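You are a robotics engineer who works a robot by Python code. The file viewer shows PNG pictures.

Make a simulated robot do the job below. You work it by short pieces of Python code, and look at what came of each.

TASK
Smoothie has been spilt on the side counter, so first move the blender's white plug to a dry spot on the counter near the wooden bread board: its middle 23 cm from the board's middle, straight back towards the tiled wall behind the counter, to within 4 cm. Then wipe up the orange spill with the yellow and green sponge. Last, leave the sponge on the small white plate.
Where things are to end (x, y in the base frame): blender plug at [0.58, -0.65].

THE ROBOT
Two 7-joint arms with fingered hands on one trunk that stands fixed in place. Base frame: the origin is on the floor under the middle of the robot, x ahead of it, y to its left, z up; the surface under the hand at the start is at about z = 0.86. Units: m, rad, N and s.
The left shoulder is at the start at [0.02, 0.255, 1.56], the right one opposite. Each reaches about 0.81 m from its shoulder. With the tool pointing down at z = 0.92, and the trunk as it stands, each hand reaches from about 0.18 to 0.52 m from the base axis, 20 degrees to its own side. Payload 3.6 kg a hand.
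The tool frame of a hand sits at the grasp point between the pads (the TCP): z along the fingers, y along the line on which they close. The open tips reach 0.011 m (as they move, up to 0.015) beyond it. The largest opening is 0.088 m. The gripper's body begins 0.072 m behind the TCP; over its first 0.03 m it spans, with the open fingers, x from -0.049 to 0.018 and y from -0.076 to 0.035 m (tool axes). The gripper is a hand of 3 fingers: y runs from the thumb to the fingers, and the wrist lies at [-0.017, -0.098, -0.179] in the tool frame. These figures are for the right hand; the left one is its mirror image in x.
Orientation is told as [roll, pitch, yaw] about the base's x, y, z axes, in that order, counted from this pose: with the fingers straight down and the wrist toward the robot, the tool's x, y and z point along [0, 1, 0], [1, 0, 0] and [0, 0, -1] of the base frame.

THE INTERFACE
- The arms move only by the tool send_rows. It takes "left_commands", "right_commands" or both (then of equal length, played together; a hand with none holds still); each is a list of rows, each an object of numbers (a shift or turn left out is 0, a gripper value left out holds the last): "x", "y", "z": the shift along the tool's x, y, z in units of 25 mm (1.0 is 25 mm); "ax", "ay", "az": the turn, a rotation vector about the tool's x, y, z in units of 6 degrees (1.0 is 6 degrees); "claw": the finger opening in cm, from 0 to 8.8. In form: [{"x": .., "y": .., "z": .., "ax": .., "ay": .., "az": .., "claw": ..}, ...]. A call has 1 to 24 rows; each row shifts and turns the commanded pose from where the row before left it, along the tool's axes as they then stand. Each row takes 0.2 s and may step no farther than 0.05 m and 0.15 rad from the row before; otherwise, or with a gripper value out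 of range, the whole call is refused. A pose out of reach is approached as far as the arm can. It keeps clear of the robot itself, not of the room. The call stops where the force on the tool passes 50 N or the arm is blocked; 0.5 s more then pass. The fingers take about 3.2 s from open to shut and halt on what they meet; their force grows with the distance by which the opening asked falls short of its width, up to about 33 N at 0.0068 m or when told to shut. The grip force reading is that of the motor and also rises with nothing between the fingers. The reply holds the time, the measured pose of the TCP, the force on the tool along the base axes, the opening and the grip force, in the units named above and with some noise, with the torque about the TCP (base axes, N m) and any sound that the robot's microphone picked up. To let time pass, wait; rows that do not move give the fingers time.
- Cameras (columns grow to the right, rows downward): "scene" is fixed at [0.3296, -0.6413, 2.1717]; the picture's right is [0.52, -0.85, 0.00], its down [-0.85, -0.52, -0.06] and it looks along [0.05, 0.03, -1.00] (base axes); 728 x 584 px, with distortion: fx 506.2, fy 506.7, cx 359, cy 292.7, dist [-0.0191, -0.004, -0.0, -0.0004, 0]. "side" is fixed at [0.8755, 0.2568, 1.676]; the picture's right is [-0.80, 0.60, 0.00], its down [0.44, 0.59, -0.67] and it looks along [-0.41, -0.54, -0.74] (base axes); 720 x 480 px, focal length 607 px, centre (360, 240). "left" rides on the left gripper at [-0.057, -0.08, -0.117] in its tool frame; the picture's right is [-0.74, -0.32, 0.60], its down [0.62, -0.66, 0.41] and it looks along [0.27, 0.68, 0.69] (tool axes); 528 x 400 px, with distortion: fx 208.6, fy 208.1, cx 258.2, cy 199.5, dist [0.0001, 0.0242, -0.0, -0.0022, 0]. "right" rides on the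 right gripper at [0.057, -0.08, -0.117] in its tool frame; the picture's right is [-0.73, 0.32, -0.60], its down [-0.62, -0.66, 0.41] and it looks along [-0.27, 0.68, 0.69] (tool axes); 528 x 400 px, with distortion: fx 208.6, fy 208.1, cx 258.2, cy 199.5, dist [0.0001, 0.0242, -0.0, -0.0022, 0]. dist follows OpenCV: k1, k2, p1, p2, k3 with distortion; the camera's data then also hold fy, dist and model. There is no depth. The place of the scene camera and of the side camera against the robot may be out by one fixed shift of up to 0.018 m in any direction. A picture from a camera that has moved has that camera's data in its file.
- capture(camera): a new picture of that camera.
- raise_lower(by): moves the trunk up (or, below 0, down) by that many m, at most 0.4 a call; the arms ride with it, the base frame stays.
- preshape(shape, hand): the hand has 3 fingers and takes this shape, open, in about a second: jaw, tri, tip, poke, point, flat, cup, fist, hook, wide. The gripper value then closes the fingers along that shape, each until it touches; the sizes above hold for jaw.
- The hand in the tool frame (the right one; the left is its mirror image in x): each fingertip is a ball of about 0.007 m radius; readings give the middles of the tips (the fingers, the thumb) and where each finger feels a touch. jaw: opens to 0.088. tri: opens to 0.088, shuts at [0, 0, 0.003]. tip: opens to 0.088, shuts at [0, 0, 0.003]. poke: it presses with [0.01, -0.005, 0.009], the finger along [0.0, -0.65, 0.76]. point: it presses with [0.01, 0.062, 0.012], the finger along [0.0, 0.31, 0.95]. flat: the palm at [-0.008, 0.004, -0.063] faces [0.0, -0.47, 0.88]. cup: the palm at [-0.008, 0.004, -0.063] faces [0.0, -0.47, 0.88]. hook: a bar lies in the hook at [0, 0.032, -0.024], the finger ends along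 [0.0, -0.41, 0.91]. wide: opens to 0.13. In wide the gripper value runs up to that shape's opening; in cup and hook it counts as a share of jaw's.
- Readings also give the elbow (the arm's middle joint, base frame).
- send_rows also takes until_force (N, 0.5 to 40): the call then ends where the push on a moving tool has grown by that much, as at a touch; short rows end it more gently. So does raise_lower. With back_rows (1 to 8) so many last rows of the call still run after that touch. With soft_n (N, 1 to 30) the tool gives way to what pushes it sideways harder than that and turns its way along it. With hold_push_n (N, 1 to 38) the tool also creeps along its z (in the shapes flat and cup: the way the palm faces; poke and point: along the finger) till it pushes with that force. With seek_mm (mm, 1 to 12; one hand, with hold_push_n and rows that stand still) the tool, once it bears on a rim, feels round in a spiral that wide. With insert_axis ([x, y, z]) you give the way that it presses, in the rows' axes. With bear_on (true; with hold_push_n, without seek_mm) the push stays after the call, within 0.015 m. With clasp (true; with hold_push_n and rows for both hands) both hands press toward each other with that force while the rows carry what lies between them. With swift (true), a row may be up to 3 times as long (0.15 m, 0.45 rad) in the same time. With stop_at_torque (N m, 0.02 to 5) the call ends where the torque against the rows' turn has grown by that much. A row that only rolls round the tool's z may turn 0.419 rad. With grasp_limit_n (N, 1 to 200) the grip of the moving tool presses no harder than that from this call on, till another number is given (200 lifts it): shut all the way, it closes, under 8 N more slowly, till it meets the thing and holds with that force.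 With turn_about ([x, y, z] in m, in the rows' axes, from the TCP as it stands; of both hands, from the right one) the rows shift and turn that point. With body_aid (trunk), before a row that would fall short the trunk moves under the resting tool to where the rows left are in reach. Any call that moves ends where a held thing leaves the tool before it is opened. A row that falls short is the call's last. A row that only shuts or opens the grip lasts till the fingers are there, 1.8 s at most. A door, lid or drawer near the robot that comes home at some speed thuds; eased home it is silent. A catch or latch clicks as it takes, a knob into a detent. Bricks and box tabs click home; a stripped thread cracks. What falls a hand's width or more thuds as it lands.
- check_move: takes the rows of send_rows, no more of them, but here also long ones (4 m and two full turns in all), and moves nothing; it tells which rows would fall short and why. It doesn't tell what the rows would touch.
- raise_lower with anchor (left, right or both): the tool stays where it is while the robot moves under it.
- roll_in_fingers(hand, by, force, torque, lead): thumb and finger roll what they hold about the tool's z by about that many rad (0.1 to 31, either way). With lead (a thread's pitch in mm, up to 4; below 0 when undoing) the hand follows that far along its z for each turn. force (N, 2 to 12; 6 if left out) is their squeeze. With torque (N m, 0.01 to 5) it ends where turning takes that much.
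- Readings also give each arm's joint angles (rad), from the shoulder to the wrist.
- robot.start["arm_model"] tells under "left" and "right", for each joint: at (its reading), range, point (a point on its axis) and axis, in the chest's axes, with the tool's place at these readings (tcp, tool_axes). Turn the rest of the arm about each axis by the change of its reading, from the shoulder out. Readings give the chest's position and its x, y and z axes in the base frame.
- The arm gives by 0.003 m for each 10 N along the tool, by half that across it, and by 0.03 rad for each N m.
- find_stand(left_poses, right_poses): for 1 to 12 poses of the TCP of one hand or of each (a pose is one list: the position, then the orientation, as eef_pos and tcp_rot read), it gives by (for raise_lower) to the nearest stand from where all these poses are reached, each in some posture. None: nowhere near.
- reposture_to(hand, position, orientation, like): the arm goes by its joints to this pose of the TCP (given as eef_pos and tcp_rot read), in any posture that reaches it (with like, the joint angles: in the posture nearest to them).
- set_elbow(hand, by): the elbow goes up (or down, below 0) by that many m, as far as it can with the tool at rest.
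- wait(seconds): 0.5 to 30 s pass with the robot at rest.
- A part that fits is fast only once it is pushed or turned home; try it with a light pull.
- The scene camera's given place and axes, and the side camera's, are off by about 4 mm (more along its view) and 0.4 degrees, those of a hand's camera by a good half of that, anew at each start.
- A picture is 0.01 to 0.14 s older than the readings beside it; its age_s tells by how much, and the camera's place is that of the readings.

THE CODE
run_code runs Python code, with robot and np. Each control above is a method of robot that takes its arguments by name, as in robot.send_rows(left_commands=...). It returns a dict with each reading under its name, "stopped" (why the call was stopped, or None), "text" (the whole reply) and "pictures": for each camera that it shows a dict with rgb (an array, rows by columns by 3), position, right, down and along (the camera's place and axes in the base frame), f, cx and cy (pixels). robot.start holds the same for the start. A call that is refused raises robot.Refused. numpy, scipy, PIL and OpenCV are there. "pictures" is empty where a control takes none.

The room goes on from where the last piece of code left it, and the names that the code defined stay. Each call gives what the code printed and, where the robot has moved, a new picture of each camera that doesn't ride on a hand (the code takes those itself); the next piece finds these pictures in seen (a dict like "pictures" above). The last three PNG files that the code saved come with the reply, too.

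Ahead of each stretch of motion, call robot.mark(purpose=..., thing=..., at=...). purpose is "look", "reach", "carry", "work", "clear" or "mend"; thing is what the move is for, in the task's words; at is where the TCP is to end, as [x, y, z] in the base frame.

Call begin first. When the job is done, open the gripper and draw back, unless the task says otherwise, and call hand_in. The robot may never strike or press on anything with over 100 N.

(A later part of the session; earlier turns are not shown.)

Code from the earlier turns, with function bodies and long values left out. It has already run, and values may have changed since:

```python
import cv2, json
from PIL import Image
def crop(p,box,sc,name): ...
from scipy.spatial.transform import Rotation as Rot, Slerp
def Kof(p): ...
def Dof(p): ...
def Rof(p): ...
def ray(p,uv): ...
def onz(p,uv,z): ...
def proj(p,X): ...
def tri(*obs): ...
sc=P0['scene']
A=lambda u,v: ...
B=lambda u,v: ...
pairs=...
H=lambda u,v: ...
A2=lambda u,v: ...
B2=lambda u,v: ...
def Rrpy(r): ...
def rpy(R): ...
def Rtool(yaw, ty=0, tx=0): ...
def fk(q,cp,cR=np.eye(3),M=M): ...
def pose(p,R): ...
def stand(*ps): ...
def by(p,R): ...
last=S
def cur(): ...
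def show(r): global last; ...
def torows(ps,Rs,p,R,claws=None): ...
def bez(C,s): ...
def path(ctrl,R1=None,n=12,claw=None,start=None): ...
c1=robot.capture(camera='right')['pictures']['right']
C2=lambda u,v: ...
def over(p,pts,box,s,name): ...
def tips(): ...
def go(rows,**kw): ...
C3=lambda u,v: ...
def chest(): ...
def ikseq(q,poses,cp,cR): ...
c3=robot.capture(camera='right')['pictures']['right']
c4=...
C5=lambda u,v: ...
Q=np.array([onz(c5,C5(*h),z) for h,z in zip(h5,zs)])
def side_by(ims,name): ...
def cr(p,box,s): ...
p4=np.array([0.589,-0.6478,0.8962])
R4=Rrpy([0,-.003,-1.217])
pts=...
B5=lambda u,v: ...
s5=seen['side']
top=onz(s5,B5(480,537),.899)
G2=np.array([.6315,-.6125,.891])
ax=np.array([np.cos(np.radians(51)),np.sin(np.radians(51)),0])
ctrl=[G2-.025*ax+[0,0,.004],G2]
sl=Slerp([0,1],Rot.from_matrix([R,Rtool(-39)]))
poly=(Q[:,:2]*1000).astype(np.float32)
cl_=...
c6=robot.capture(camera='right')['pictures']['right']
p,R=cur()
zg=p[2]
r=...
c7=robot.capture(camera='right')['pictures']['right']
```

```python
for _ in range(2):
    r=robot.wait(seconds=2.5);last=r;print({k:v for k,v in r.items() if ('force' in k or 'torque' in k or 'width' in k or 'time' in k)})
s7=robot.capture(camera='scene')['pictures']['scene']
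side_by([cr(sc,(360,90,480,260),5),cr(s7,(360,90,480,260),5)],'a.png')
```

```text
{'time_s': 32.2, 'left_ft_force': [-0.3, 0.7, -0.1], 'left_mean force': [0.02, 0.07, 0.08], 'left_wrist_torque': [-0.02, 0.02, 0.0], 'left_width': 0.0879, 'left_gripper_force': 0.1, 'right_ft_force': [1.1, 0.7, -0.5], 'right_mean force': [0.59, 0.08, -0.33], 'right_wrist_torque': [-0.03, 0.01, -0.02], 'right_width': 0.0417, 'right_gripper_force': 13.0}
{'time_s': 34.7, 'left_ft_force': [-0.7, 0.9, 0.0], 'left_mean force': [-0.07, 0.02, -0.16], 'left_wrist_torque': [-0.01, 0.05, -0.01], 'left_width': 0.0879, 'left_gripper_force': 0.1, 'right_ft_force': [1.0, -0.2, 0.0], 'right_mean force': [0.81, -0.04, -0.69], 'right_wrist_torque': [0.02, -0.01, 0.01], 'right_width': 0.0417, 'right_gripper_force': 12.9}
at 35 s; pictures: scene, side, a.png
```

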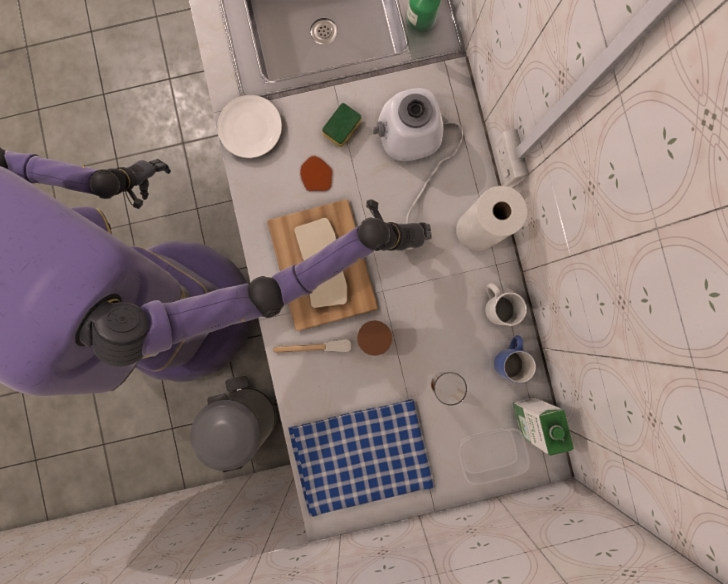

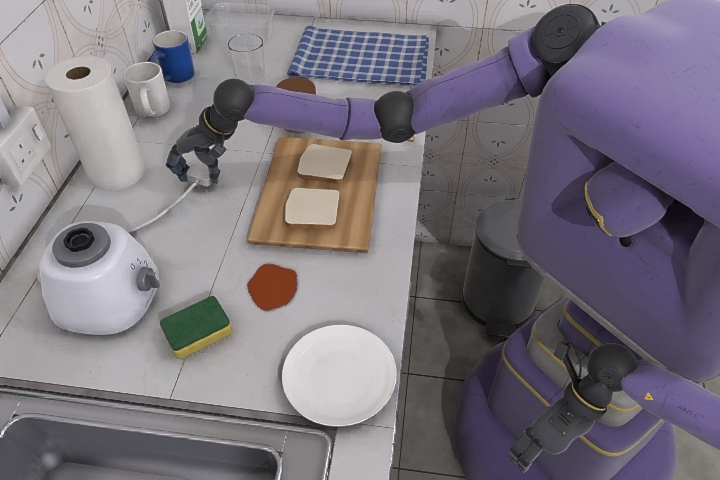

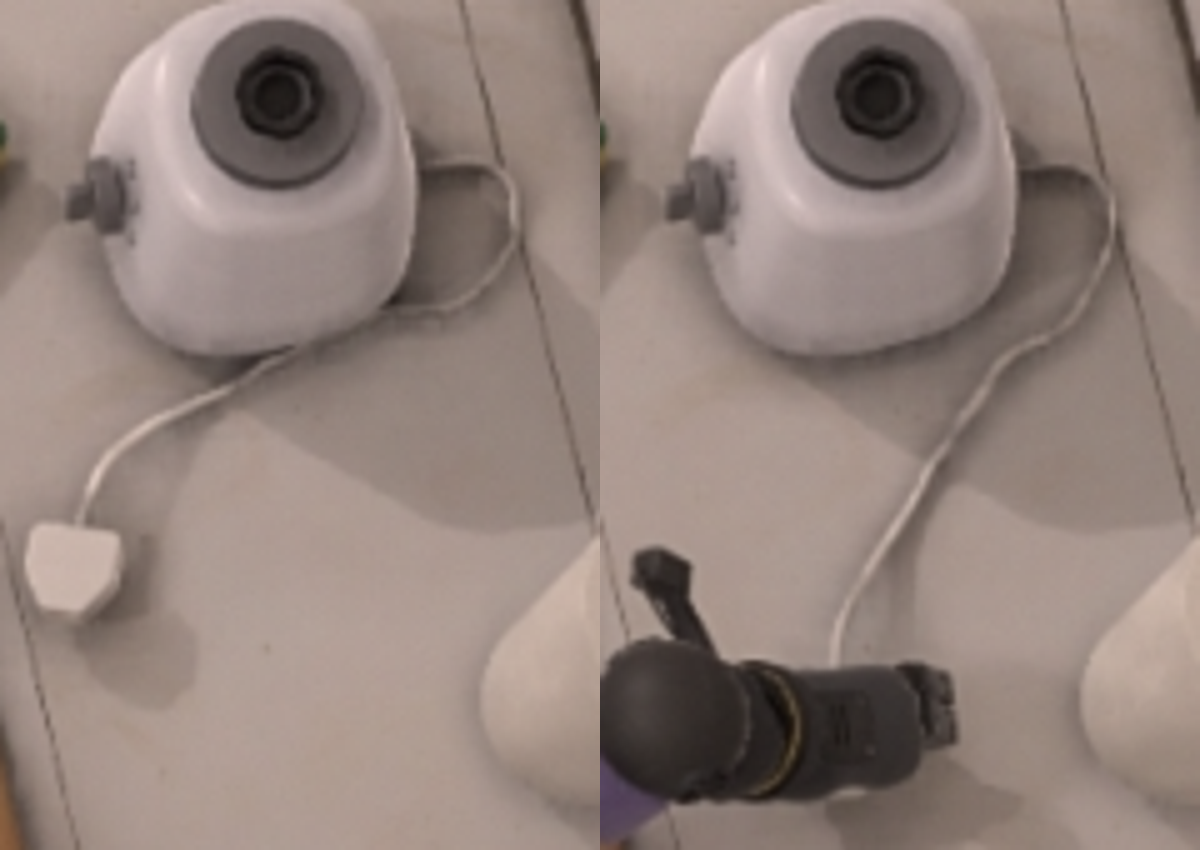

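```python
from scipy.optimize import minimize
from scipy.interpolate import splprep,splev
A7=lambda u,v:((u+.5)/5-.5+360,(v+.5)/5-.5+90)
shift_sc=np.array([.6217,-.5192])-onz(sc,A(678,533),.902)[:2];print('scene shift',shift_sc)
cpx=[(395,168,.885),(420,166,.885),(470,163,.882),(503,177,.878),(517,215,.874),(503,258,.87),(472,296,.867),(435,311,.866),(385,312,.866),(340,330,.866),(290,352,.866),(230,390,.866),(160,420,.87),(115,452,.877),(90,490,.884),(80,524,.89)]
C=np.array([onz(sc,A7(u,v),z)[:2]+shift_sc for u,v,z in cpx])
tck,_=splprep(C.T,s=1e-6);D=np.array(splev(np.linspace(0,1,400),tck)).T
sl_=np.r_[0,np.cumsum(np.linalg.norm(np.diff(D,axis=0),axis=1))];N=24
Nn=np.array([np.interp(np.linspace(0,sl_[-1],N+1),sl_,D[:,k]) for k in(0,1)]).T
Nn=np.vstack([Nn,[.6217,-.5192]]);dv=np.diff(Nn,axis=0);Ls=np.linalg.norm(dv,axis=1);th0=np.unwrap(np.arctan2(dv[:,1],dv[:,0]))
print('length',sl_[-1],Nn[0],Nn[-2:])
def shape(d):
    th=th0+np.cumsum(d);return Nn[0]+np.vstack([[0,0],np.cumsum(np.c_[Ls*np.cos(th),Ls*np.sin(th)],0)])
def solve(xy,yaw=None):
    con=[{'type':'eq','fun':lambda d:(shape(d)[-1]-xy)*10}]
    if yaw is not None: con.append({'type':'eq','fun':lambda d:d.sum()-np.radians(yaw+69)})
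    s=minimize(lambda d:.5*d@d,np.zeros(N+1),jac=lambda d:d,constraints=con,method='SLSQP',options={'ftol':1e-12,'maxiter':300})
    X=shape(s.x);rr=X[-1]-X[:-1];F=np.linalg.lstsq(np.c_[-rr[:,1],rr[:,0],np.ones(N+1)],s.x,rcond=None)[0]
    return -F,np.degrees(s.x.sum())-69,X
F,_,X=solve([.591,-.6433],-52);k=.73/np.linalg.norm(F[:2]);print('now',F*k)
over(s7,[np.r_[x-shift_sc,.872] for x in X],(360,90,480,260),5,'a.png')
print('first',solve([.582,-.65],-70)[0]*k,'rested',solve([.6255,-.6185],-39)[0]*k)
for rad in(.025,.032,.038):
    for a in(-15,0,15,30,45,60):
        xy=np.array([.58,-.65])+rad*np.array([np.cos(np.radians(a)),np.sin(np.radians(a))]);F,y,_=solve(xy)
        print(rad,a,xy,(F*k)[:2],round(np.linalg.norm(F[:2])*k,3),round(y,1))
bc=np.mean([onz(sc,A(*pairs['board%d'%i][0]),.876)[:2] for i in(1,2,3,4)],0)+shift_sc;print('board',bc,bc+.1626*np.array([1,-1]))
```

```text
scene shift [ 0.0076 -0.0078]
length 0.38682484158573643 [ 0.8939 -0.5506] [[ 0.6452 -0.5097]
 [ 0.6217 -0.5192]]
now [ 0.7191  0.1255 -0.0055]
first [0.8928 0.2843 0.0289] rested [-0.2567  0.0247  0.0052]
0.025 -15 [ 0.6041 -0.6565] [0.3344 0.1089] 0.352 -45.8
0.025 0 [ 0.605 -0.65 ] [0.2813 0.0903] 0.295 -46.0
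0.025 15 [ 0.6041 -0.6435] [0.2762 0.0813] 0.288 -47.2
0.025 30 [ 0.6017 -0.6375] [0.3196 0.0795] 0.329 -49.5
0.025 45 [ 0.5977 -0.6323] [0.4142 0.0829] 0.422 -52.5
0.025 60 [ 0.5925 -0.6283] [0.5627 0.0904] 0.57 -55.8
0.032 -15 [ 0.6109 -0.6583] [0.1773 0.0798] 0.194 -41.5
0.032 0 [ 0.612 -0.65 ] [0.1179 0.0611] 0.133 -41.6
0.032 15 [ 0.6109 -0.6417] [0.1108 0.0539] 0.123 -43.2
0.032 30 [ 0.6077 -0.634 ] [0.157  0.0546] 0.166 -46.3
0.032 45 [ 0.6026 -0.6274] [0.2628 0.0599] 0.27 -50.4
0.032 60 [ 0.596  -0.6223] [0.4361 0.0679] 0.441 -54.9
0.038 -15 [ 0.6167 -0.6598] [0.0641 0.0564] 0.085 -37.5
0.038 0 [ 0.618 -0.65 ] [0.0017 0.0386] 0.039 -37.5
0.038 15 [ 0.6167 -0.6402] [-0.0075  0.0339] 0.035 -39.5
0.038 30 [ 0.6129 -0.631 ] [0.0382 0.0373] 0.053 -43.3
0.038 45 [ 0.6069 -0.6231] [0.1486 0.0447] 0.155 -48.5
0.038 60 [ 0.599  -0.6171] [0.338  0.0528] 0.342 -54.2
board [ 0.4208 -0.4857] [ 0.5834 -0.6483]
at 35 s; pictures: a.png
```

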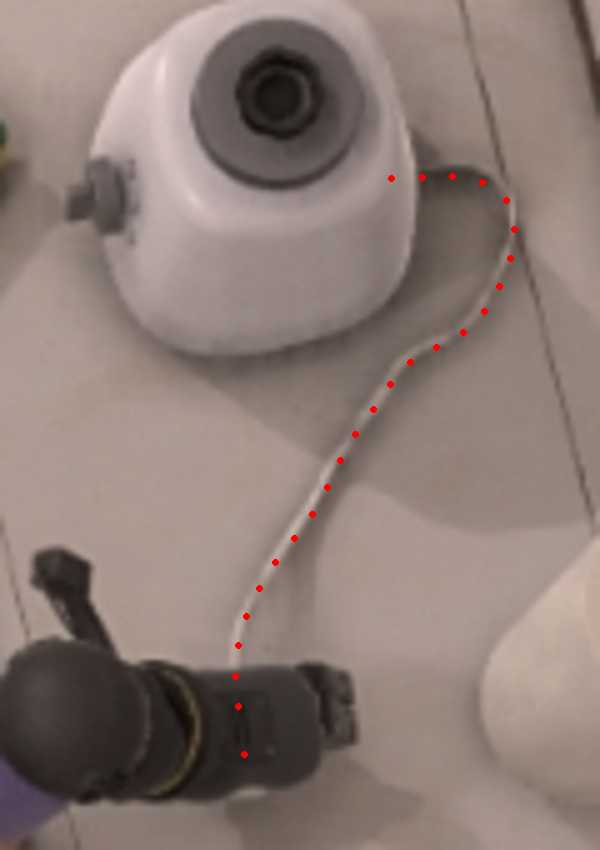

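```python
T=np.array([.6135,-.640,.8900]);p,R=cur()
robot.mark(purpose='carry',thing="blender's white plug",at=T.tolist())
r=go(path([T+[0,0,.003],T],Rtool(-46),n=5)+[{}]*2)
if r['stopped'] is None:
    robot.mark(purpose='clear',thing="blender's white plug",at=T.tolist())
    r=go([{'claw':7.2}])
c8=robot.capture(camera='right')['pictures']['right'];crop(c8,(190,160,310,320),6,'a.png')
```

```text
t 36.2 stop None
  right_eef_pos [0.6142, -0.6394, 0.8897]
  right_tcp_rot [-0.001, -0.001, -0.802]
  right_ft_force [-0.2, -0.7, -0.4]
  right_wrist_torque [0.01, 0.03, -0.02]
  right_width 0.0417
  right_gripper_force 13.1
  right_fingertips [[0.0099, 0.0265, 0.0027], [-0.01, 0.0267, 0.0033], [-0.0002, -0.0303, 0.0033]]
  right_joint angles [1.021, 0.595, 0.159, 0.827, 0.049, -1.21, 0.297]
  right_elbow [0.2845, -0.4318, 1.0232]
  chest position [0.0526, -0.0012, 1.1639]
  left_eef_pos [0.376, 0.0886, 0.691]
 * left_mean force [-0.22, 0.17, -0.09]
 * right_mean force [0.5, -0.36, 0.32]
 * right_touch [[0.0066, 0.0233, 0.0044], [-0.0085, 0.0233, 0.0037], [0.0, -0.0259, 0.0022]]
 * right joints allow a turn about the tool's z of [0.698, -0.698]
 * stops so far 1
t 37.4 stop None
  right_eef_pos [0.6141, -0.6393, 0.8895]
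  right_tcp_rot [-0.001, -0.001, -0.802]
  right_ft_force [-0.2, 0.4, -0.5]
  right_wrist_torque [0.02, -0.01, -0.02]
  right_width 0.0738
  right_gripper_force 0.0
  right_fingertips [[0.0102, 0.0435, 0.004], [-0.0107, 0.0437, 0.0032], [0.0001, -0.0442, 0.0032]]
  right_joint angles [1.021, 0.595, 0.159, 0.827, 0.049, -1.21, 0.297]
  right_elbow [0.2857, -0.4313, 1.0239]
  chest position [0.0526, -0.0013, 1.1639]
  left_eef_pos [0.376, 0.0886, 0.6911]
 * left_mean force [-0.04, -0.2, 0.0]
 * right_mean force [0.05, -0.05, -0.12]
 * right joints allow a turn about the tool's z of [0.698, -0.698]
 * stops so far 1
at 37 s; pictures: scene, side, a.png
```

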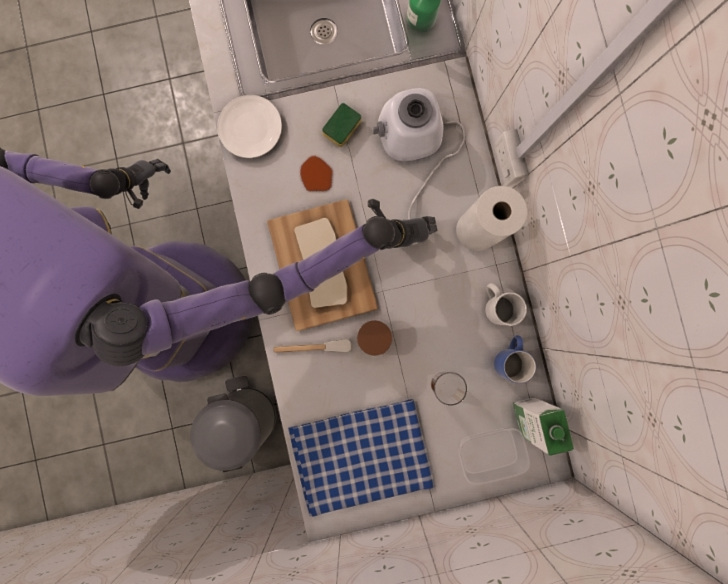

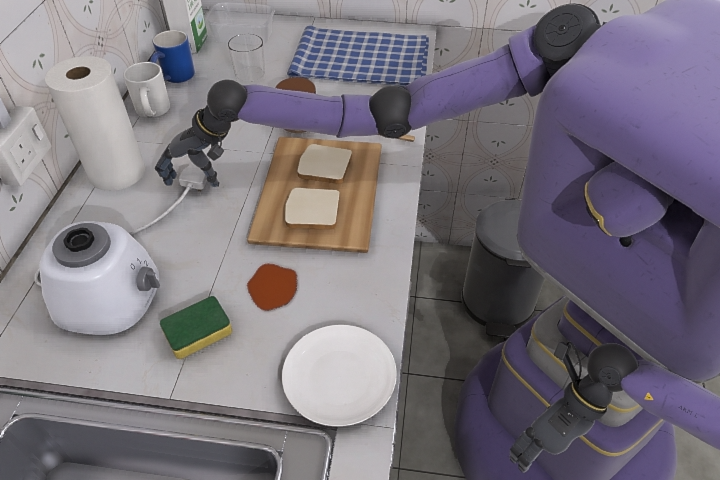

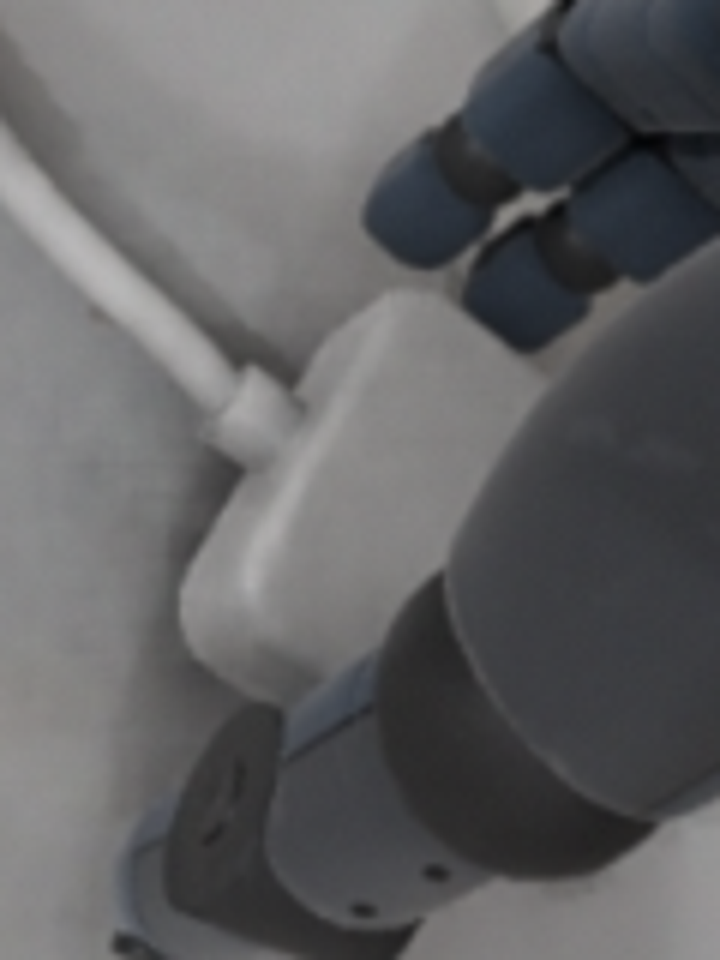

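```python
p,R=cur()
robot.mark(purpose='reach',thing="yellow and green sponge",at=[.758,-.334,.88])
rows=path([p+[0,0,.12],[.60,-.36,.985],[.743,-.333,.985]],Rtool(-4),n=16)
for rw in rows[5:]: rw['claw']=8.8
r=go(rows)
c9=robot.capture(camera='right')['pictures']['right'];crop(c9,(0,0,528,400),2,'a.png')
s9=robot.capture(camera='scene')['pictures']['scene'];crop(s9,(385,205,435,255),16,'b.png')
```

```text
t 41.2 stop None
  right_eef_pos [0.7427, -0.3346, 0.984]
  right_tcp_rot [-0.001, -0.004, -0.074]
  right_ft_force [1.0, 0.5, -0.4]
  right_wrist_torque [0.02, 0.0, 0.0]
  right_width 0.081
  right_gripper_force 0.1
  right_fingertips [[0.0103, 0.0506, 0.0037], [-0.0099, 0.0504, 0.0045], [-0.0004, -0.0509, 0.0003]]
  right_joint angles [1.339, 0.209, -0.122, 0.761, 0.202, -1.318, -0.002]
  right_elbow [0.3651, -0.3196, 1.08]
  chest position [0.053, -0.0005, 1.1638]
  left_eef_pos [0.376, 0.0891, 0.691]
 * right joints allow a turn about the tool's z of [0.873, -0.349]
 * stops so far 1
at 42 s; pictures: scene, side, a.png, b.png
```

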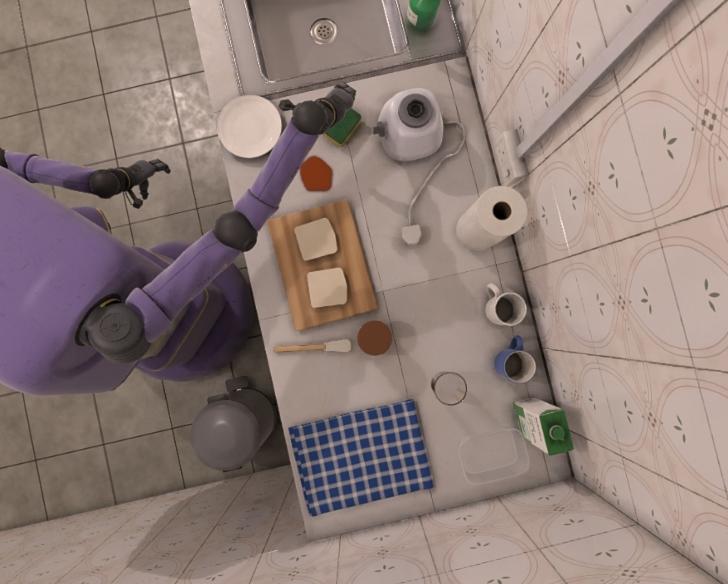

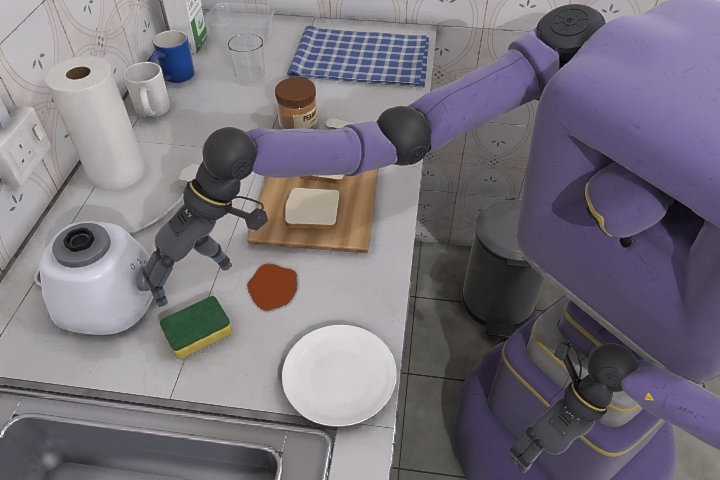

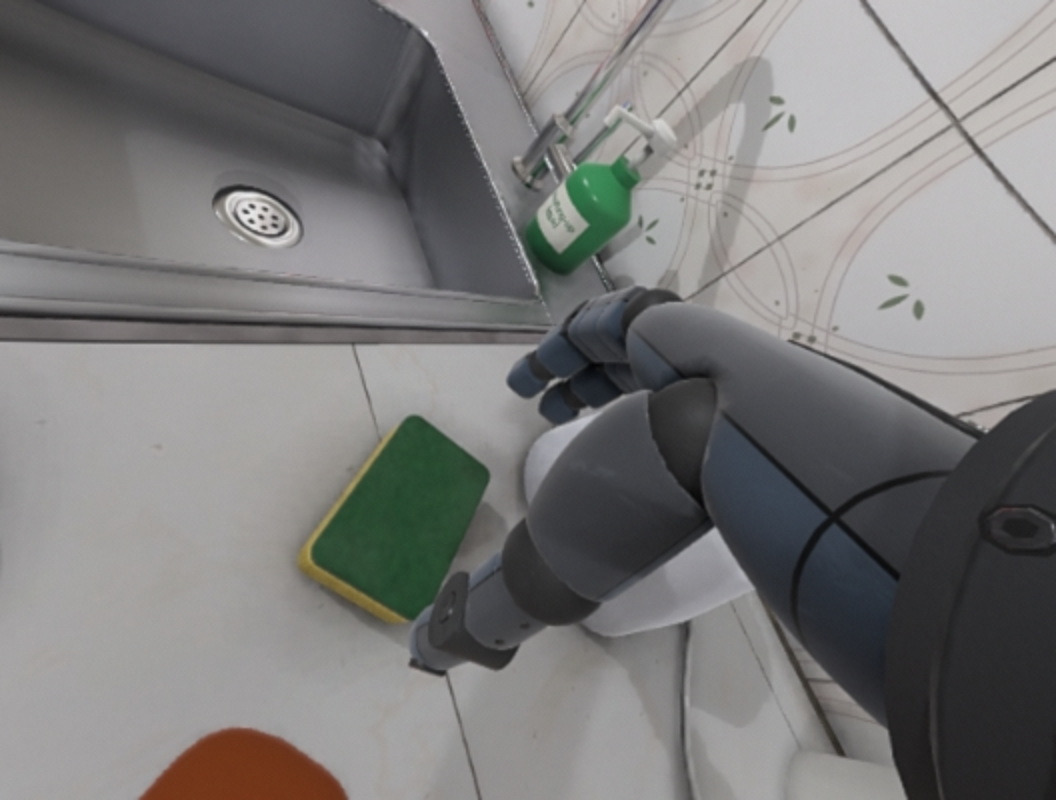

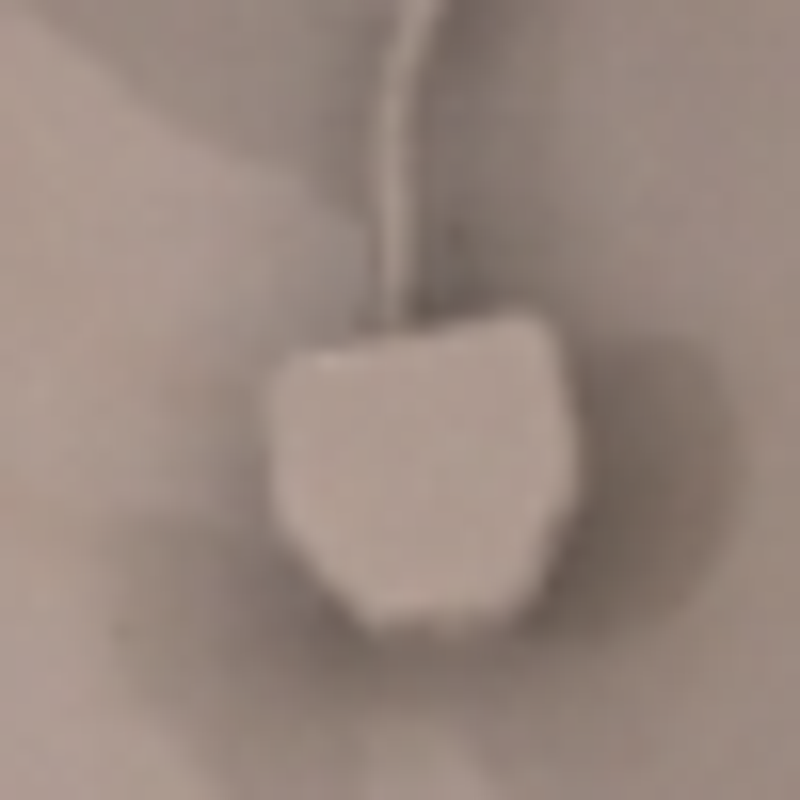

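```python
A9=lambda u,v:((u+.5)/16-.5+385,(v+.5)/16-.5+205)
pc=onz(s9,A9(422,472),.902)[:2]+shift_sc;print('plug',pc,np.linalg.norm(pc-[.58,-.65]),np.linalg.norm(pc-[.5834,-.6483]))
hs={'sp1':(412,409),'sp2':(494,470),'sp3':(416,625),'sp4':(306,556)}
SP=np.array([onz(c9,H(*h),.889) for h in hs.values()]);print(SP,SP.mean(0))
for kk,h in hs.items(): print(kk,onz(sc,A(*pairs[kk][0]),.892)[:2]+shift_sc)
print('sp3',tri((c9,H(416,625)),(c1,H(91,264))),'seam',onz(c9,H(354,344),.86),onz(sc,A(518,63),.863)[:2]+shift_sc)
for i,j in((3,0),(2,1),(1,0),(2,3)):
    v=SP[j]-SP[i];print(np.linalg.norm(v),np.degrees(np.arctan2(v[1],v[0])))
def spill(p,box):
    im=p['rgb'].astype(float);m=(im[...,0]>1.7*im[...,1])&(im[...,0]>2.5*im[...,2])&(im[...,0]>70)
    mm=np.zeros_like(m);mm[box[1]:box[3],box[0]:box[2]]=m[box[1]:box[3],box[0]:box[2]];return mm
m=spill(sc,(290,145,345,200));ct=max(cv2.findContours(m.astype(np.uint8),0,1)[0],key=len)[:,0]
SO=np.array([onz(sc,c,.863)[:2]+shift_sc for c in ct]);SC=(SO.max(0)+SO.min(0))/2
b1=onz(sc,A(571,518),.876)[:2]+shift_sc;b2=onz(sc,A(251,604),.876)[:2]+shift_sc
U=(b1-b2)/np.linalg.norm(b1-b2);Nv=np.array([-U[1],U[0]]);print('centre',SC,'U',U,np.degrees(np.arctan2(U[1],U[0])))
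un=lambda X:np.c_[(np.atleast_2d(X)[:,:2]-SC)@U,(np.atleast_2d(X)[:,:2]-SC)@Nv]
print('spill u,n',un(SO).min(0),un(SO).max(0),'board',un(b1),un(b2))
PC=onz(sc,A(179,226),.88)[:2]+shift_sc;print('plate',PC,un(PC),'r',np.linalg.norm(onz(sc,A(52,226),.88)-onz(sc,A(306,226),.88))/2)
print('edge',un(onz(sc,A(100,480),.863)[:2]+shift_sc),'blender',un(np.array([[.762,-.47],[.756,-.508],[.775,-.42]])))
```

```text
plug [ 0.6024 -0.6404] 0.02438989384161271 0.020595877992083848
[[ 0.8101 -0.3064  0.889 ]
 [ 0.8066 -0.3715  0.889 ]
 [ 0.7087 -0.361   0.889 ]
 [ 0.7145 -0.2995  0.889 ]] [ 0.76   -0.3346  0.889 ]
sp1 [ 0.8096 -0.3083]
sp2 [ 0.8022 -0.3717]
sp3 [ 0.7089 -0.3622]
sp4 [ 0.7165 -0.3011]
sp3 (array([ 0.7096, -0.3626,  0.8877]), [0.0011, 0.0011]) seam [ 0.8468 -0.2563  0.86  ] [ 0.8459 -0.258 ]
0.09588092075754757 -4.114730599338426
0.09838538503958376 -6.12874053744578
0.06517361340839839 86.85028705461934
0.06172140579854166 84.63564763914606
centre [ 0.6126 -0.3466] U [ 0.7296 -0.6839] -43.151247997494345
spill u,n [-0.0379 -0.0426] [0.0419 0.0515] board [[ 0.0627 -0.086 ]] [[-0.1521 -0.086 ]]
plate [ 0.6294 -0.132 ] [[-0.1345  0.168 ]] r 0.0833344479425572
edge [[-0.2289  0.0233]] blender [[ 0.1934  0.0122]
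 [ 0.215  -0.0196]
 [ 0.1687  0.0576]]
at 42 s; pictures: none, as the robot has not moved
```

```python
GS=np.array([.7595,-.335,.880])
robot.mark(purpose='reach',thing="yellow and green sponge",at=GS.tolist())
r=robot.preshape(shape='wide',hand='right');show(r)
r=robot.raise_lower(by=-.06);show(r)
c10=robot.capture(camera='right')['pictures']['right'];over(c10,list(SP),(0,0,528,400),2,'a.png')
print(np.array(tips()))
for o in ikseq(last['right_joint angles'],[(GS,Rtool(-5))],*chest()):print(o)
```

```text
t 42.7 stop None
  right_eef_pos [0.7431, -0.3347, 0.9841]
  right_tcp_rot [-0.001, -0.004, -0.074]
  right_ft_force [-0.5, 0.3, 0.2]
  right_wrist_torque [0.02, 0.01, 0.0]
  right_width 0.1283
  right_gripper_force 0.0
  right_fingertips [[0.01, 0.0719, -0.0104], [-0.0101, 0.072, -0.0112], [-0.0002, -0.0706, -0.0129]]
  right_joint angles [1.34, 0.209, -0.122, 0.756, 0.202, -1.314, -0.002]
  right_elbow [0.3641, -0.3149, 1.0843]
  chest position [0.053, -0.0005, 1.1638]
  left_eef_pos [0.376, 0.089, 0.691]
 * stops so far 1
t 44.0 stop None
  right_eef_pos [0.7437, -0.3339, 0.9275]
  right_tcp_rot [-0.001, -0.002, -0.076]
  right_ft_force [-0.1, 0.0, 0.1]
  right_wrist_torque [-0.02, 0.01, 0.05]
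  right_width 0.1291
  right_gripper_force 0.1
  right_fingertips [[0.01, 0.0719, -0.0104], [-0.0101, 0.072, -0.0112], [0.0006, -0.0715, -0.0118]]
  right_joint angles [1.3, 0.222, -0.094, 0.953, 0.195, -1.421, 0.012]
  right_elbow [0.3766, -0.322, 0.9964]
  chest position [0.0717, 0.0009, 1.1039]
  left_eef_pos [0.3765, 0.0901, 0.6323]
 * stops so far 1
[[ 0.8161 -0.3294  0.938 ]
 [ 0.8147 -0.3494  0.9389]
 [ 0.6724 -0.3279  0.9392]]
(array([ 1.3131,  0.2056, -0.0979,  0.7494,  0.1857, -1.235 , -0.001 ]), array([ 0.3791, -0.3129,  0.9984]), 0.0, 0.58)
at 44 s; pictures: scene, side, a.png
```

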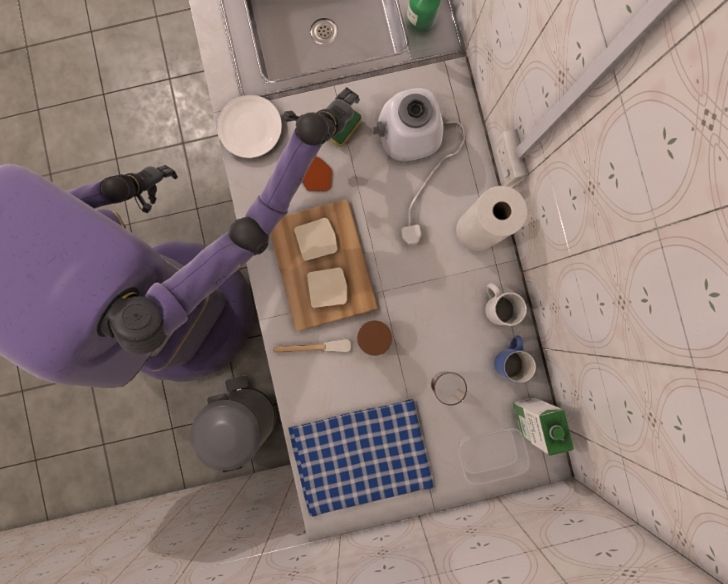

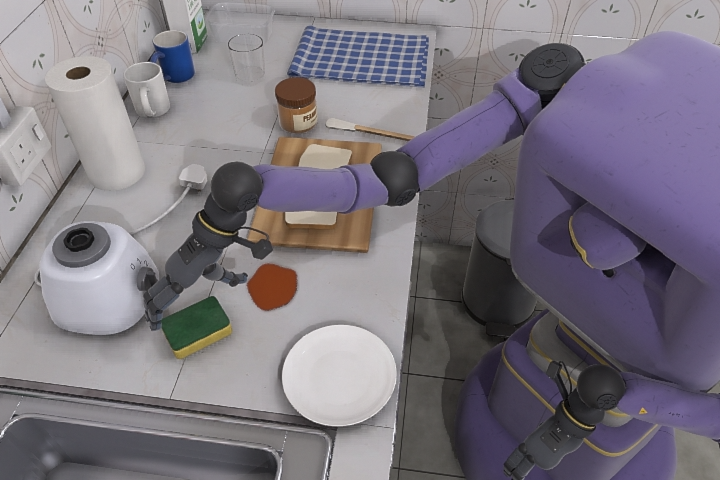

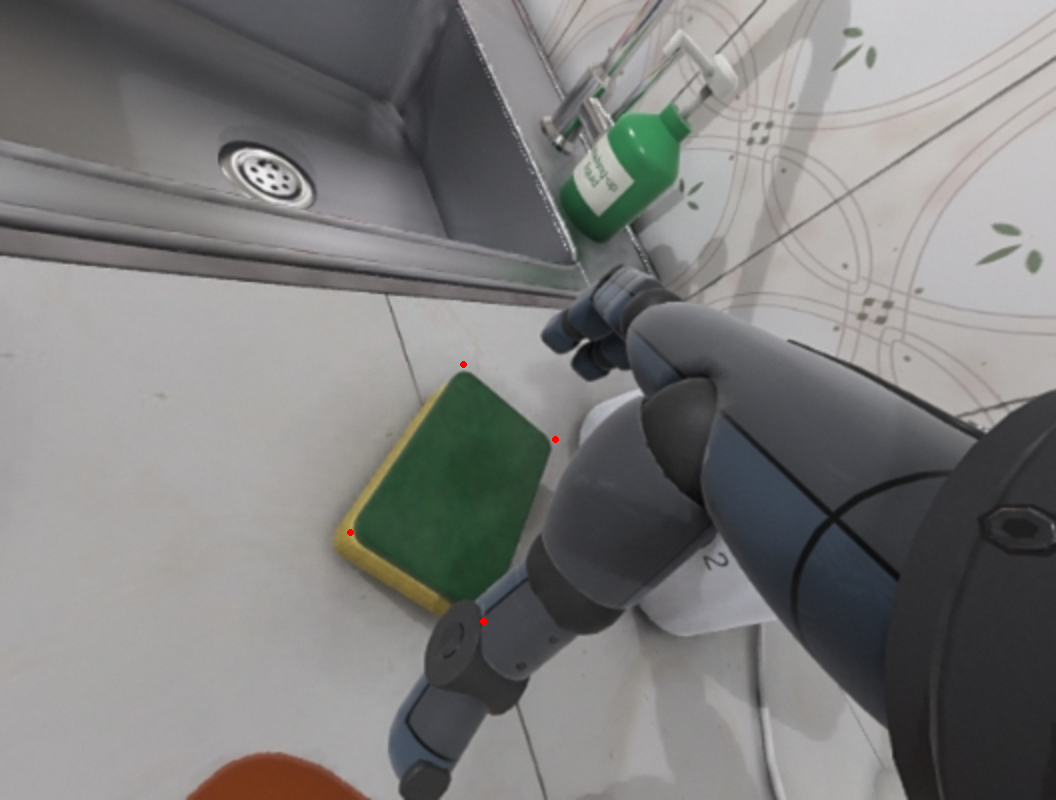

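```python
GS=np.array([.759,-.335,.8768])
rows=path([GS+[0,0,.03],GS],Rtool(-5),n=6)
rows[-2]['claw']=12.0
r=go(rows+[{'claw':8.2},{}],grasp_limit_n=22)
c11=robot.capture(camera='right')['pictures']['right'];crop(c11,(130,110,400,400),3,'a.png')
s11=robot.capture(camera='side')['pictures']['side'];crop(s11,(120,230,300,380),5,'b.png');print(np.array(tips()))
```

```text
t 47.3 stop None
  right_eef_pos [0.7595, -0.3355, 0.8749]
  right_tcp_rot [-0.003, 0.004, -0.083]
  right_ft_force [0.3, -0.1, 2.6]
  right_wrist_torque [-0.02, -0.04, 0.04]
  right_width 0.071
  right_gripper_force 2.7
  right_fingertips [[0.0097, 0.0421, 0.0037], [-0.0092, 0.0424, 0.0042], [0.0004, -0.0431, 0.0027]]
  right_joint angles [1.299, 0.204, -0.101, 0.773, 0.185, -1.243, 0.0]
  right_elbow [0.3755, -0.315, 0.9956]
  chest position [0.072, 0.001, 1.1037]
  left_eef_pos [0.3763, 0.0897, 0.6316]
 * left_mean force [0.27, -0.18, -0.4]
 * right_mean force [0.28, -0.19, 3.78]
 * right joints allow a turn about the tool's z of [0.873, -0.349]
 * stops so far 1
[[ 0.8022 -0.3293  0.871 ]
 [ 0.801  -0.3482  0.8706]
 [ 0.7166 -0.3315  0.8724]]
at 47 s; pictures: scene, side, a.png, b.png
```

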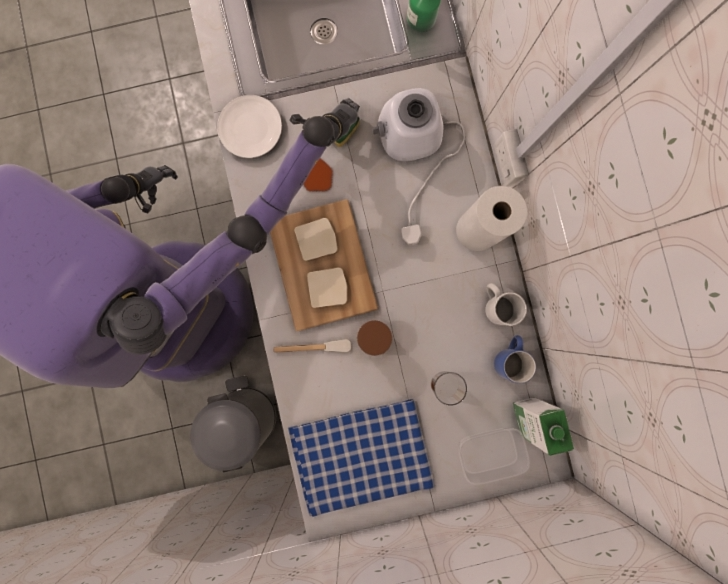

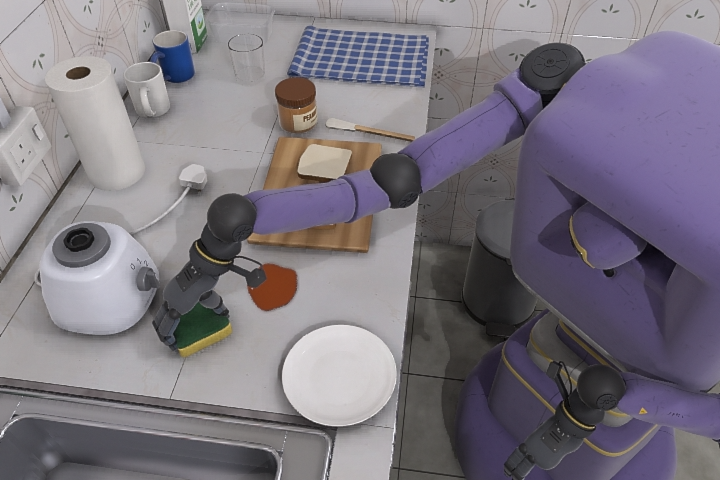

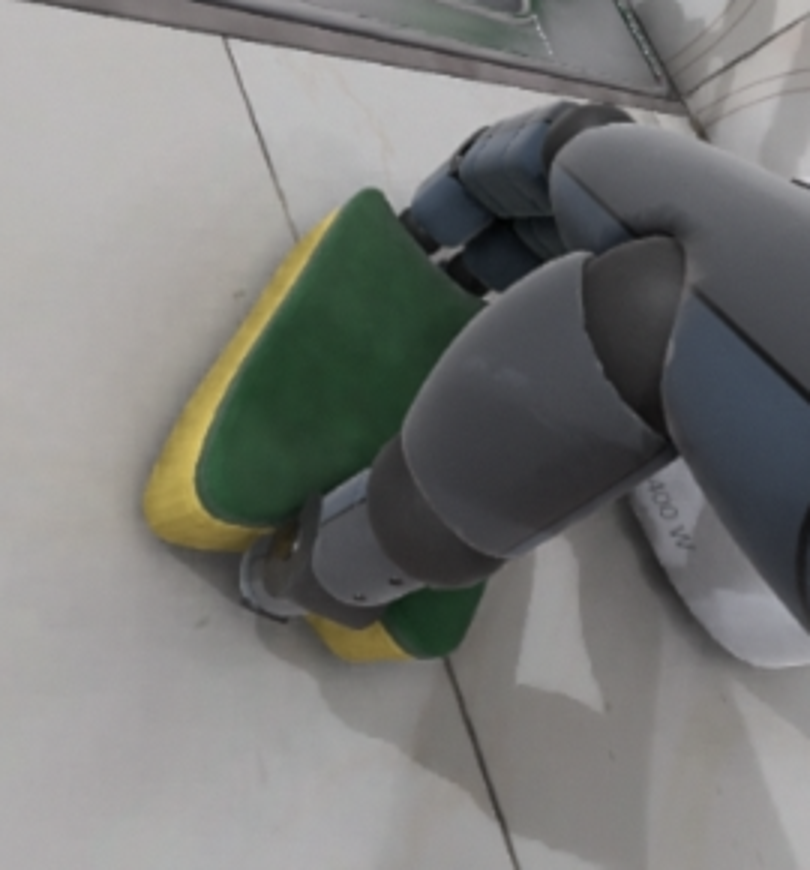

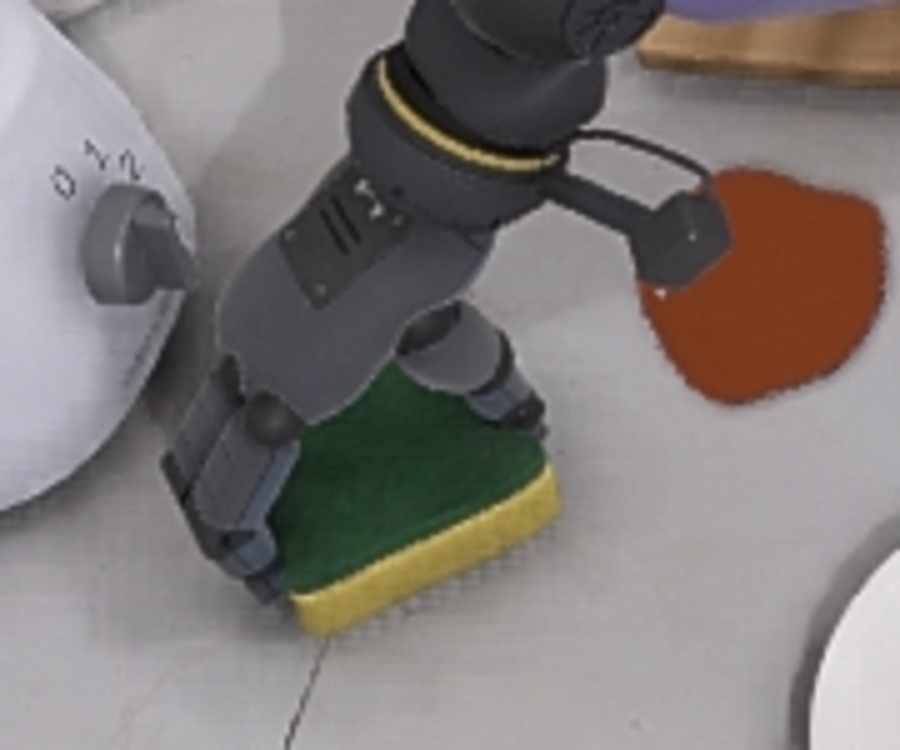

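```python
r=go([{'claw':7.0}]);print(r['text'].split('right_shape')[1])
c11=robot.capture(camera='right')['pictures']['right'];crop(c11,(130,110,400,400),3,'a.png')
s11=robot.capture(camera='side')['pictures']['side'];crop(s11,(120,230,300,380),5,'b.png');print(np.array(tips()))
```

```text
t 48.1 stop None
  right_eef_pos [0.7591, -0.3354, 0.8747]
  right_tcp_rot [-0.003, 0.005, -0.083]
  right_ft_force [0.1, -0.4, 2.2]
  right_wrist_torque [-0.02, -0.03, 0.0]
  right_width 0.0669
  right_gripper_force 3.3
  right_fingertips [[0.0103, 0.0412, 0.0033], [-0.0097, 0.0414, 0.0033], [-0.0001, -0.0406, 0.0027]]
  right_joint angles [1.299, 0.204, -0.101, 0.773, 0.185, -1.244, 0.002]
  right_elbow [0.373, -0.3134, 0.9931]
  chest position [0.0719, 0.001, 1.1038]
  left_eef_pos [0.3761, 0.0897, 0.6317]
 * left_mean force [0.36, 0.35, -0.17]
 * right_mean force [0.33, -0.47, 2.56]
 * right joints allow a turn about the tool's z of [0.873, -0.349]
 * stops so far 1
: wide
right_fingertips: [[0.0103, 0.0412, 0.0033], [-0.0097, 0.0414, 0.0033], [-0.0001, -0.0406, 0.0027]]
right_joint angles: [1.299, 0.204, -0.101, 0.773, 0.185, -1.244, 0.002]
right_elbow: [0.373, -0.3134, 0.9931]
right joints allow a turn about the tool's z of: [0.873, -0.349]
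trunk travel left (down, up): [-0.246, 0.511]
chest position: [0.0719, 0.001, 1.1038]
chest axes: [[0.9836, 0.0, -0.1803], [0.0, 1.0, 0.0003], [0.1803, -0.0003, 0.9836]]
stops so far: 1
[[ 0.801  -0.3286  0.8712]
 [ 0.7995 -0.3485  0.8712]
 [ 0.7186 -0.3321  0.8722]]
at 48 s; pictures: scene, side, a.png, b.png
```

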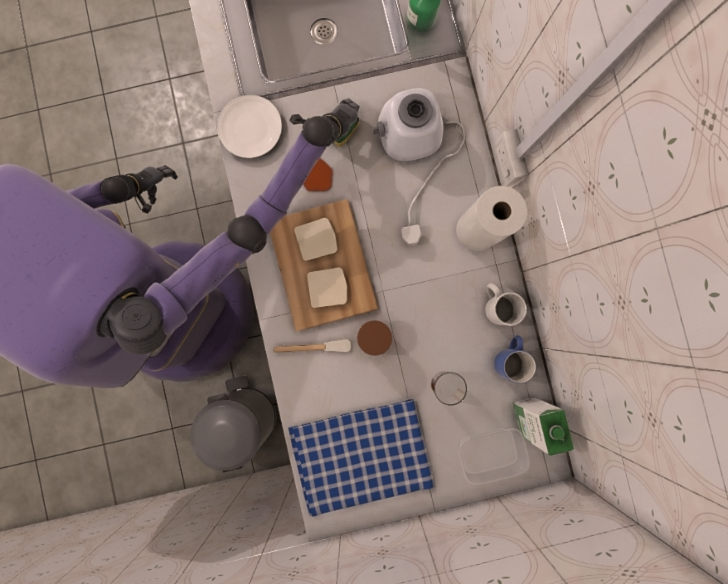

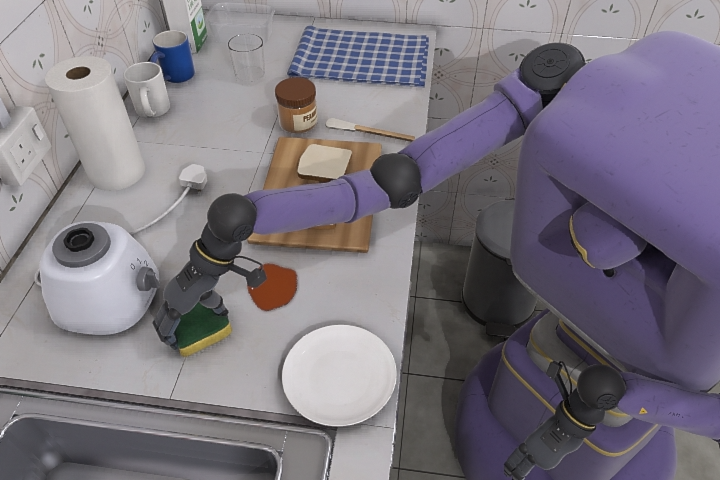

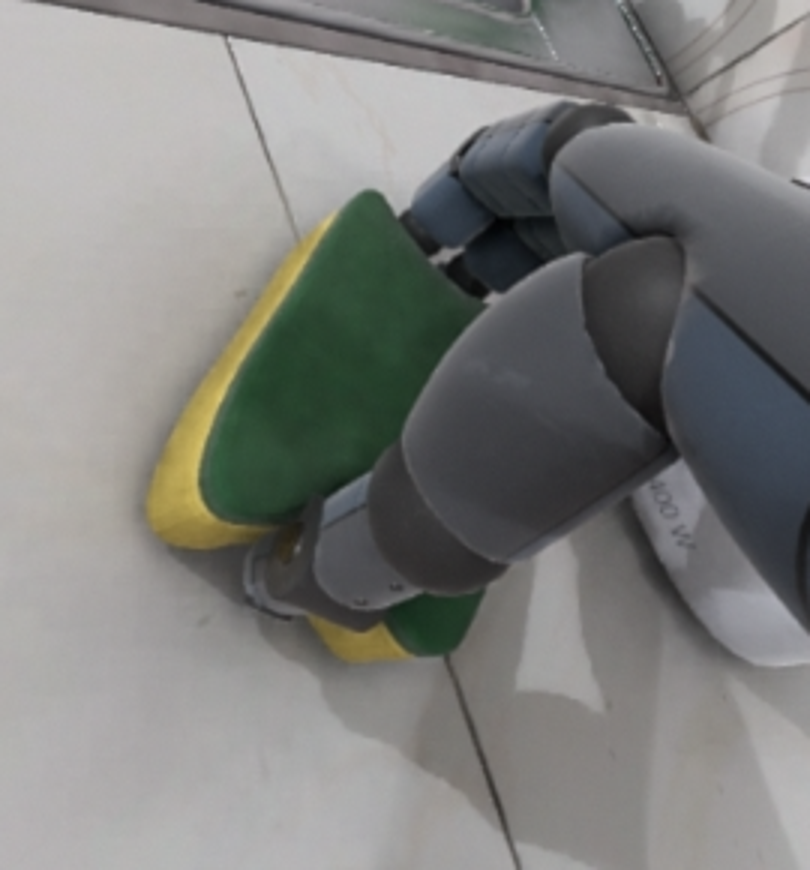

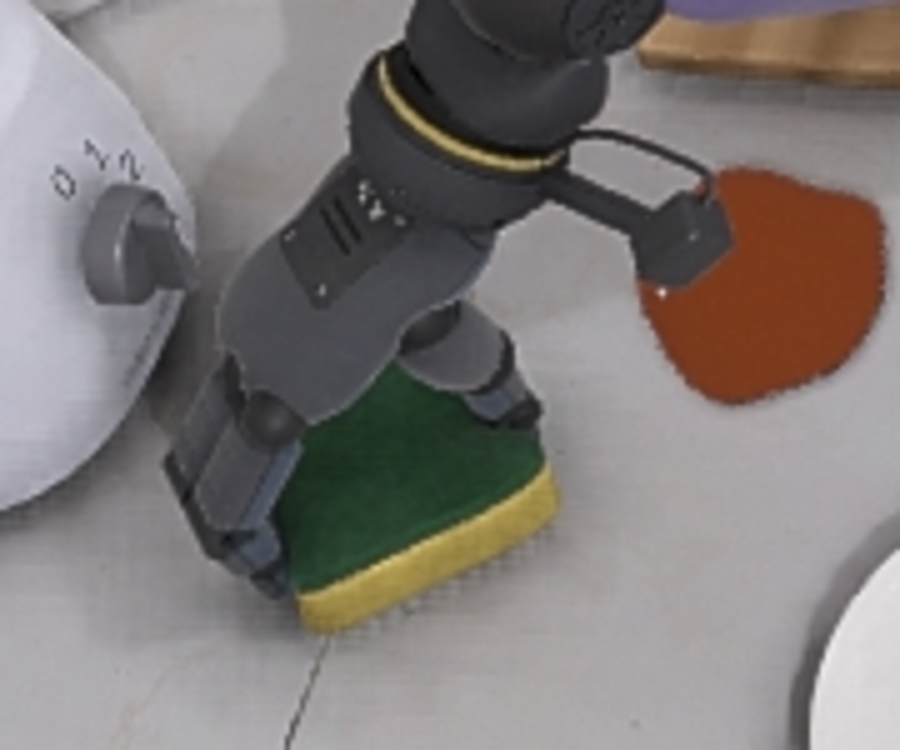

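```python
def UN(u,n,z): return np.r_[SC+u*U+n*Nv,z]
W0=UN(-.085,.030,.880)
robot.mark(purpose='carry',thing="yellow and green sponge",at=W0.tolist())
p,R=cur()
r=go(path([p+[0,0,.03],[.716,-.325,.906]],Rtool(-8),n=6))
if r['stopped'] is None:
    r=robot.raise_lower(by=.10);show(r)
c12=robot.capture(camera='right')['pictures']['right'];crop(c12,(0,0,528,400),2,'a.png')
s12=robot.capture(camera='side')['pictures']['side'];crop(s12,(110,170,290,350),5,'b.png')
for o in ikseq(last['right_joint angles'],[(UN(0,.06,.95),Rtool(-25))]+[(UN(u,n,.875),Rtool(-43)) for u,n in((-.085,.03),(0,.03),(.075,.03),(.075,-.024),(0,-.024),(-.085,-.024))],*chest()):print(o)
```

```text
t 49.8 stop None
  right_eef_pos [0.714, -0.3245, 0.9057]
  right_tcp_rot [-0.001, -0.005, -0.139]
  right_ft_force [1.0, 0.4, 0.6]
  right_wrist_torque [0.0, -0.03, 0.02]
  right_width 0.0692
  right_gripper_force 0.6
  right_fingertips [[0.0094, 0.0423, 0.0023], [-0.0096, 0.0417, 0.0041], [-0.0001, -0.0477, 0.0018]]
  right_joint angles [1.138, 0.222, -0.091, 1.21, 0.152, -1.51, 0.119]
  right_elbow [0.357, -0.3219, 0.9506]
  chest position [0.072, 0.0009, 1.1037]
  left_eef_pos [0.3762, 0.0896, 0.6317]
 * right joints allow a turn about the tool's z of [1.222, -1.047]
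 * stops so far 1
t 51.6 stop None
  right_eef_pos [0.7161, -0.3248, 1.004]
  right_tcp_rot [0.004, -0.008, -0.138]
  right_ft_force [-0.2, 0.2, -0.2]
  right_wrist_torque [0.0, 0.01, 0.04]
  right_width 0.0692
  right_gripper_force 0.9
  right_fingertips [[0.0094, 0.0423, 0.0023], [-0.0096, 0.0417, 0.0041], [-0.0001, -0.0477, 0.0018]]
  right_joint angles [1.175, 0.188, -0.089, 0.953, 0.129, -1.374, 0.091]
  right_elbow [0.3395, -0.3107, 1.0843]
  chest position [0.0404, -0.0015, 1.2043]
  left_eef_pos [0.3777, 0.0891, 0.73]
 * stops so far 1
(array([ 0.88  ,  0.1383, -0.1113,  1.3479, -0.1004, -1.5387,  0.4448]), array([ 0.2971, -0.2943,  1.0045]), 0.0, 0.505)
(array([ 0.5734,  0.0371, -0.1722,  1.6169, -0.3856, -1.653 ,  0.794 ]), array([ 0.2268, -0.2611,  0.9393]), 0.0, 0.457)
(array([ 0.7578,  0.108 , -0.099 ,  1.2936, -0.3009, -1.4791,  0.7536]), array([ 0.2717, -0.2852,  0.976 ]), 0.0, 0.514)
(array([ 0.9905,  0.1606, -0.0739,  0.8528, -0.2597, -1.2492,  0.7323]), array([ 0.3168, -0.3022,  1.0328]), 0.0, 0.57)
(array([ 0.8424,  0.2402, -0.0176,  1.1045, -0.1902, -1.3355,  0.6449]), array([ 0.2853, -0.3282,  1.0004]), 0.0, 0.542)
(array([ 0.6372,  0.1854, -0.0396,  1.4845, -0.236 , -1.529 ,  0.6844]), array([ 0.2411, -0.3109,  0.9552]), 0.0, 0.482)
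(array([ 0.4589,  0.1148, -0.1102,  1.7948, -0.3242, -1.6879,  0.7333]), array([ 0.1952, -0.2871,  0.9235]), 0.0001, 0.42)
at 52 s; pictures: scene, side, a.png, b.png
```

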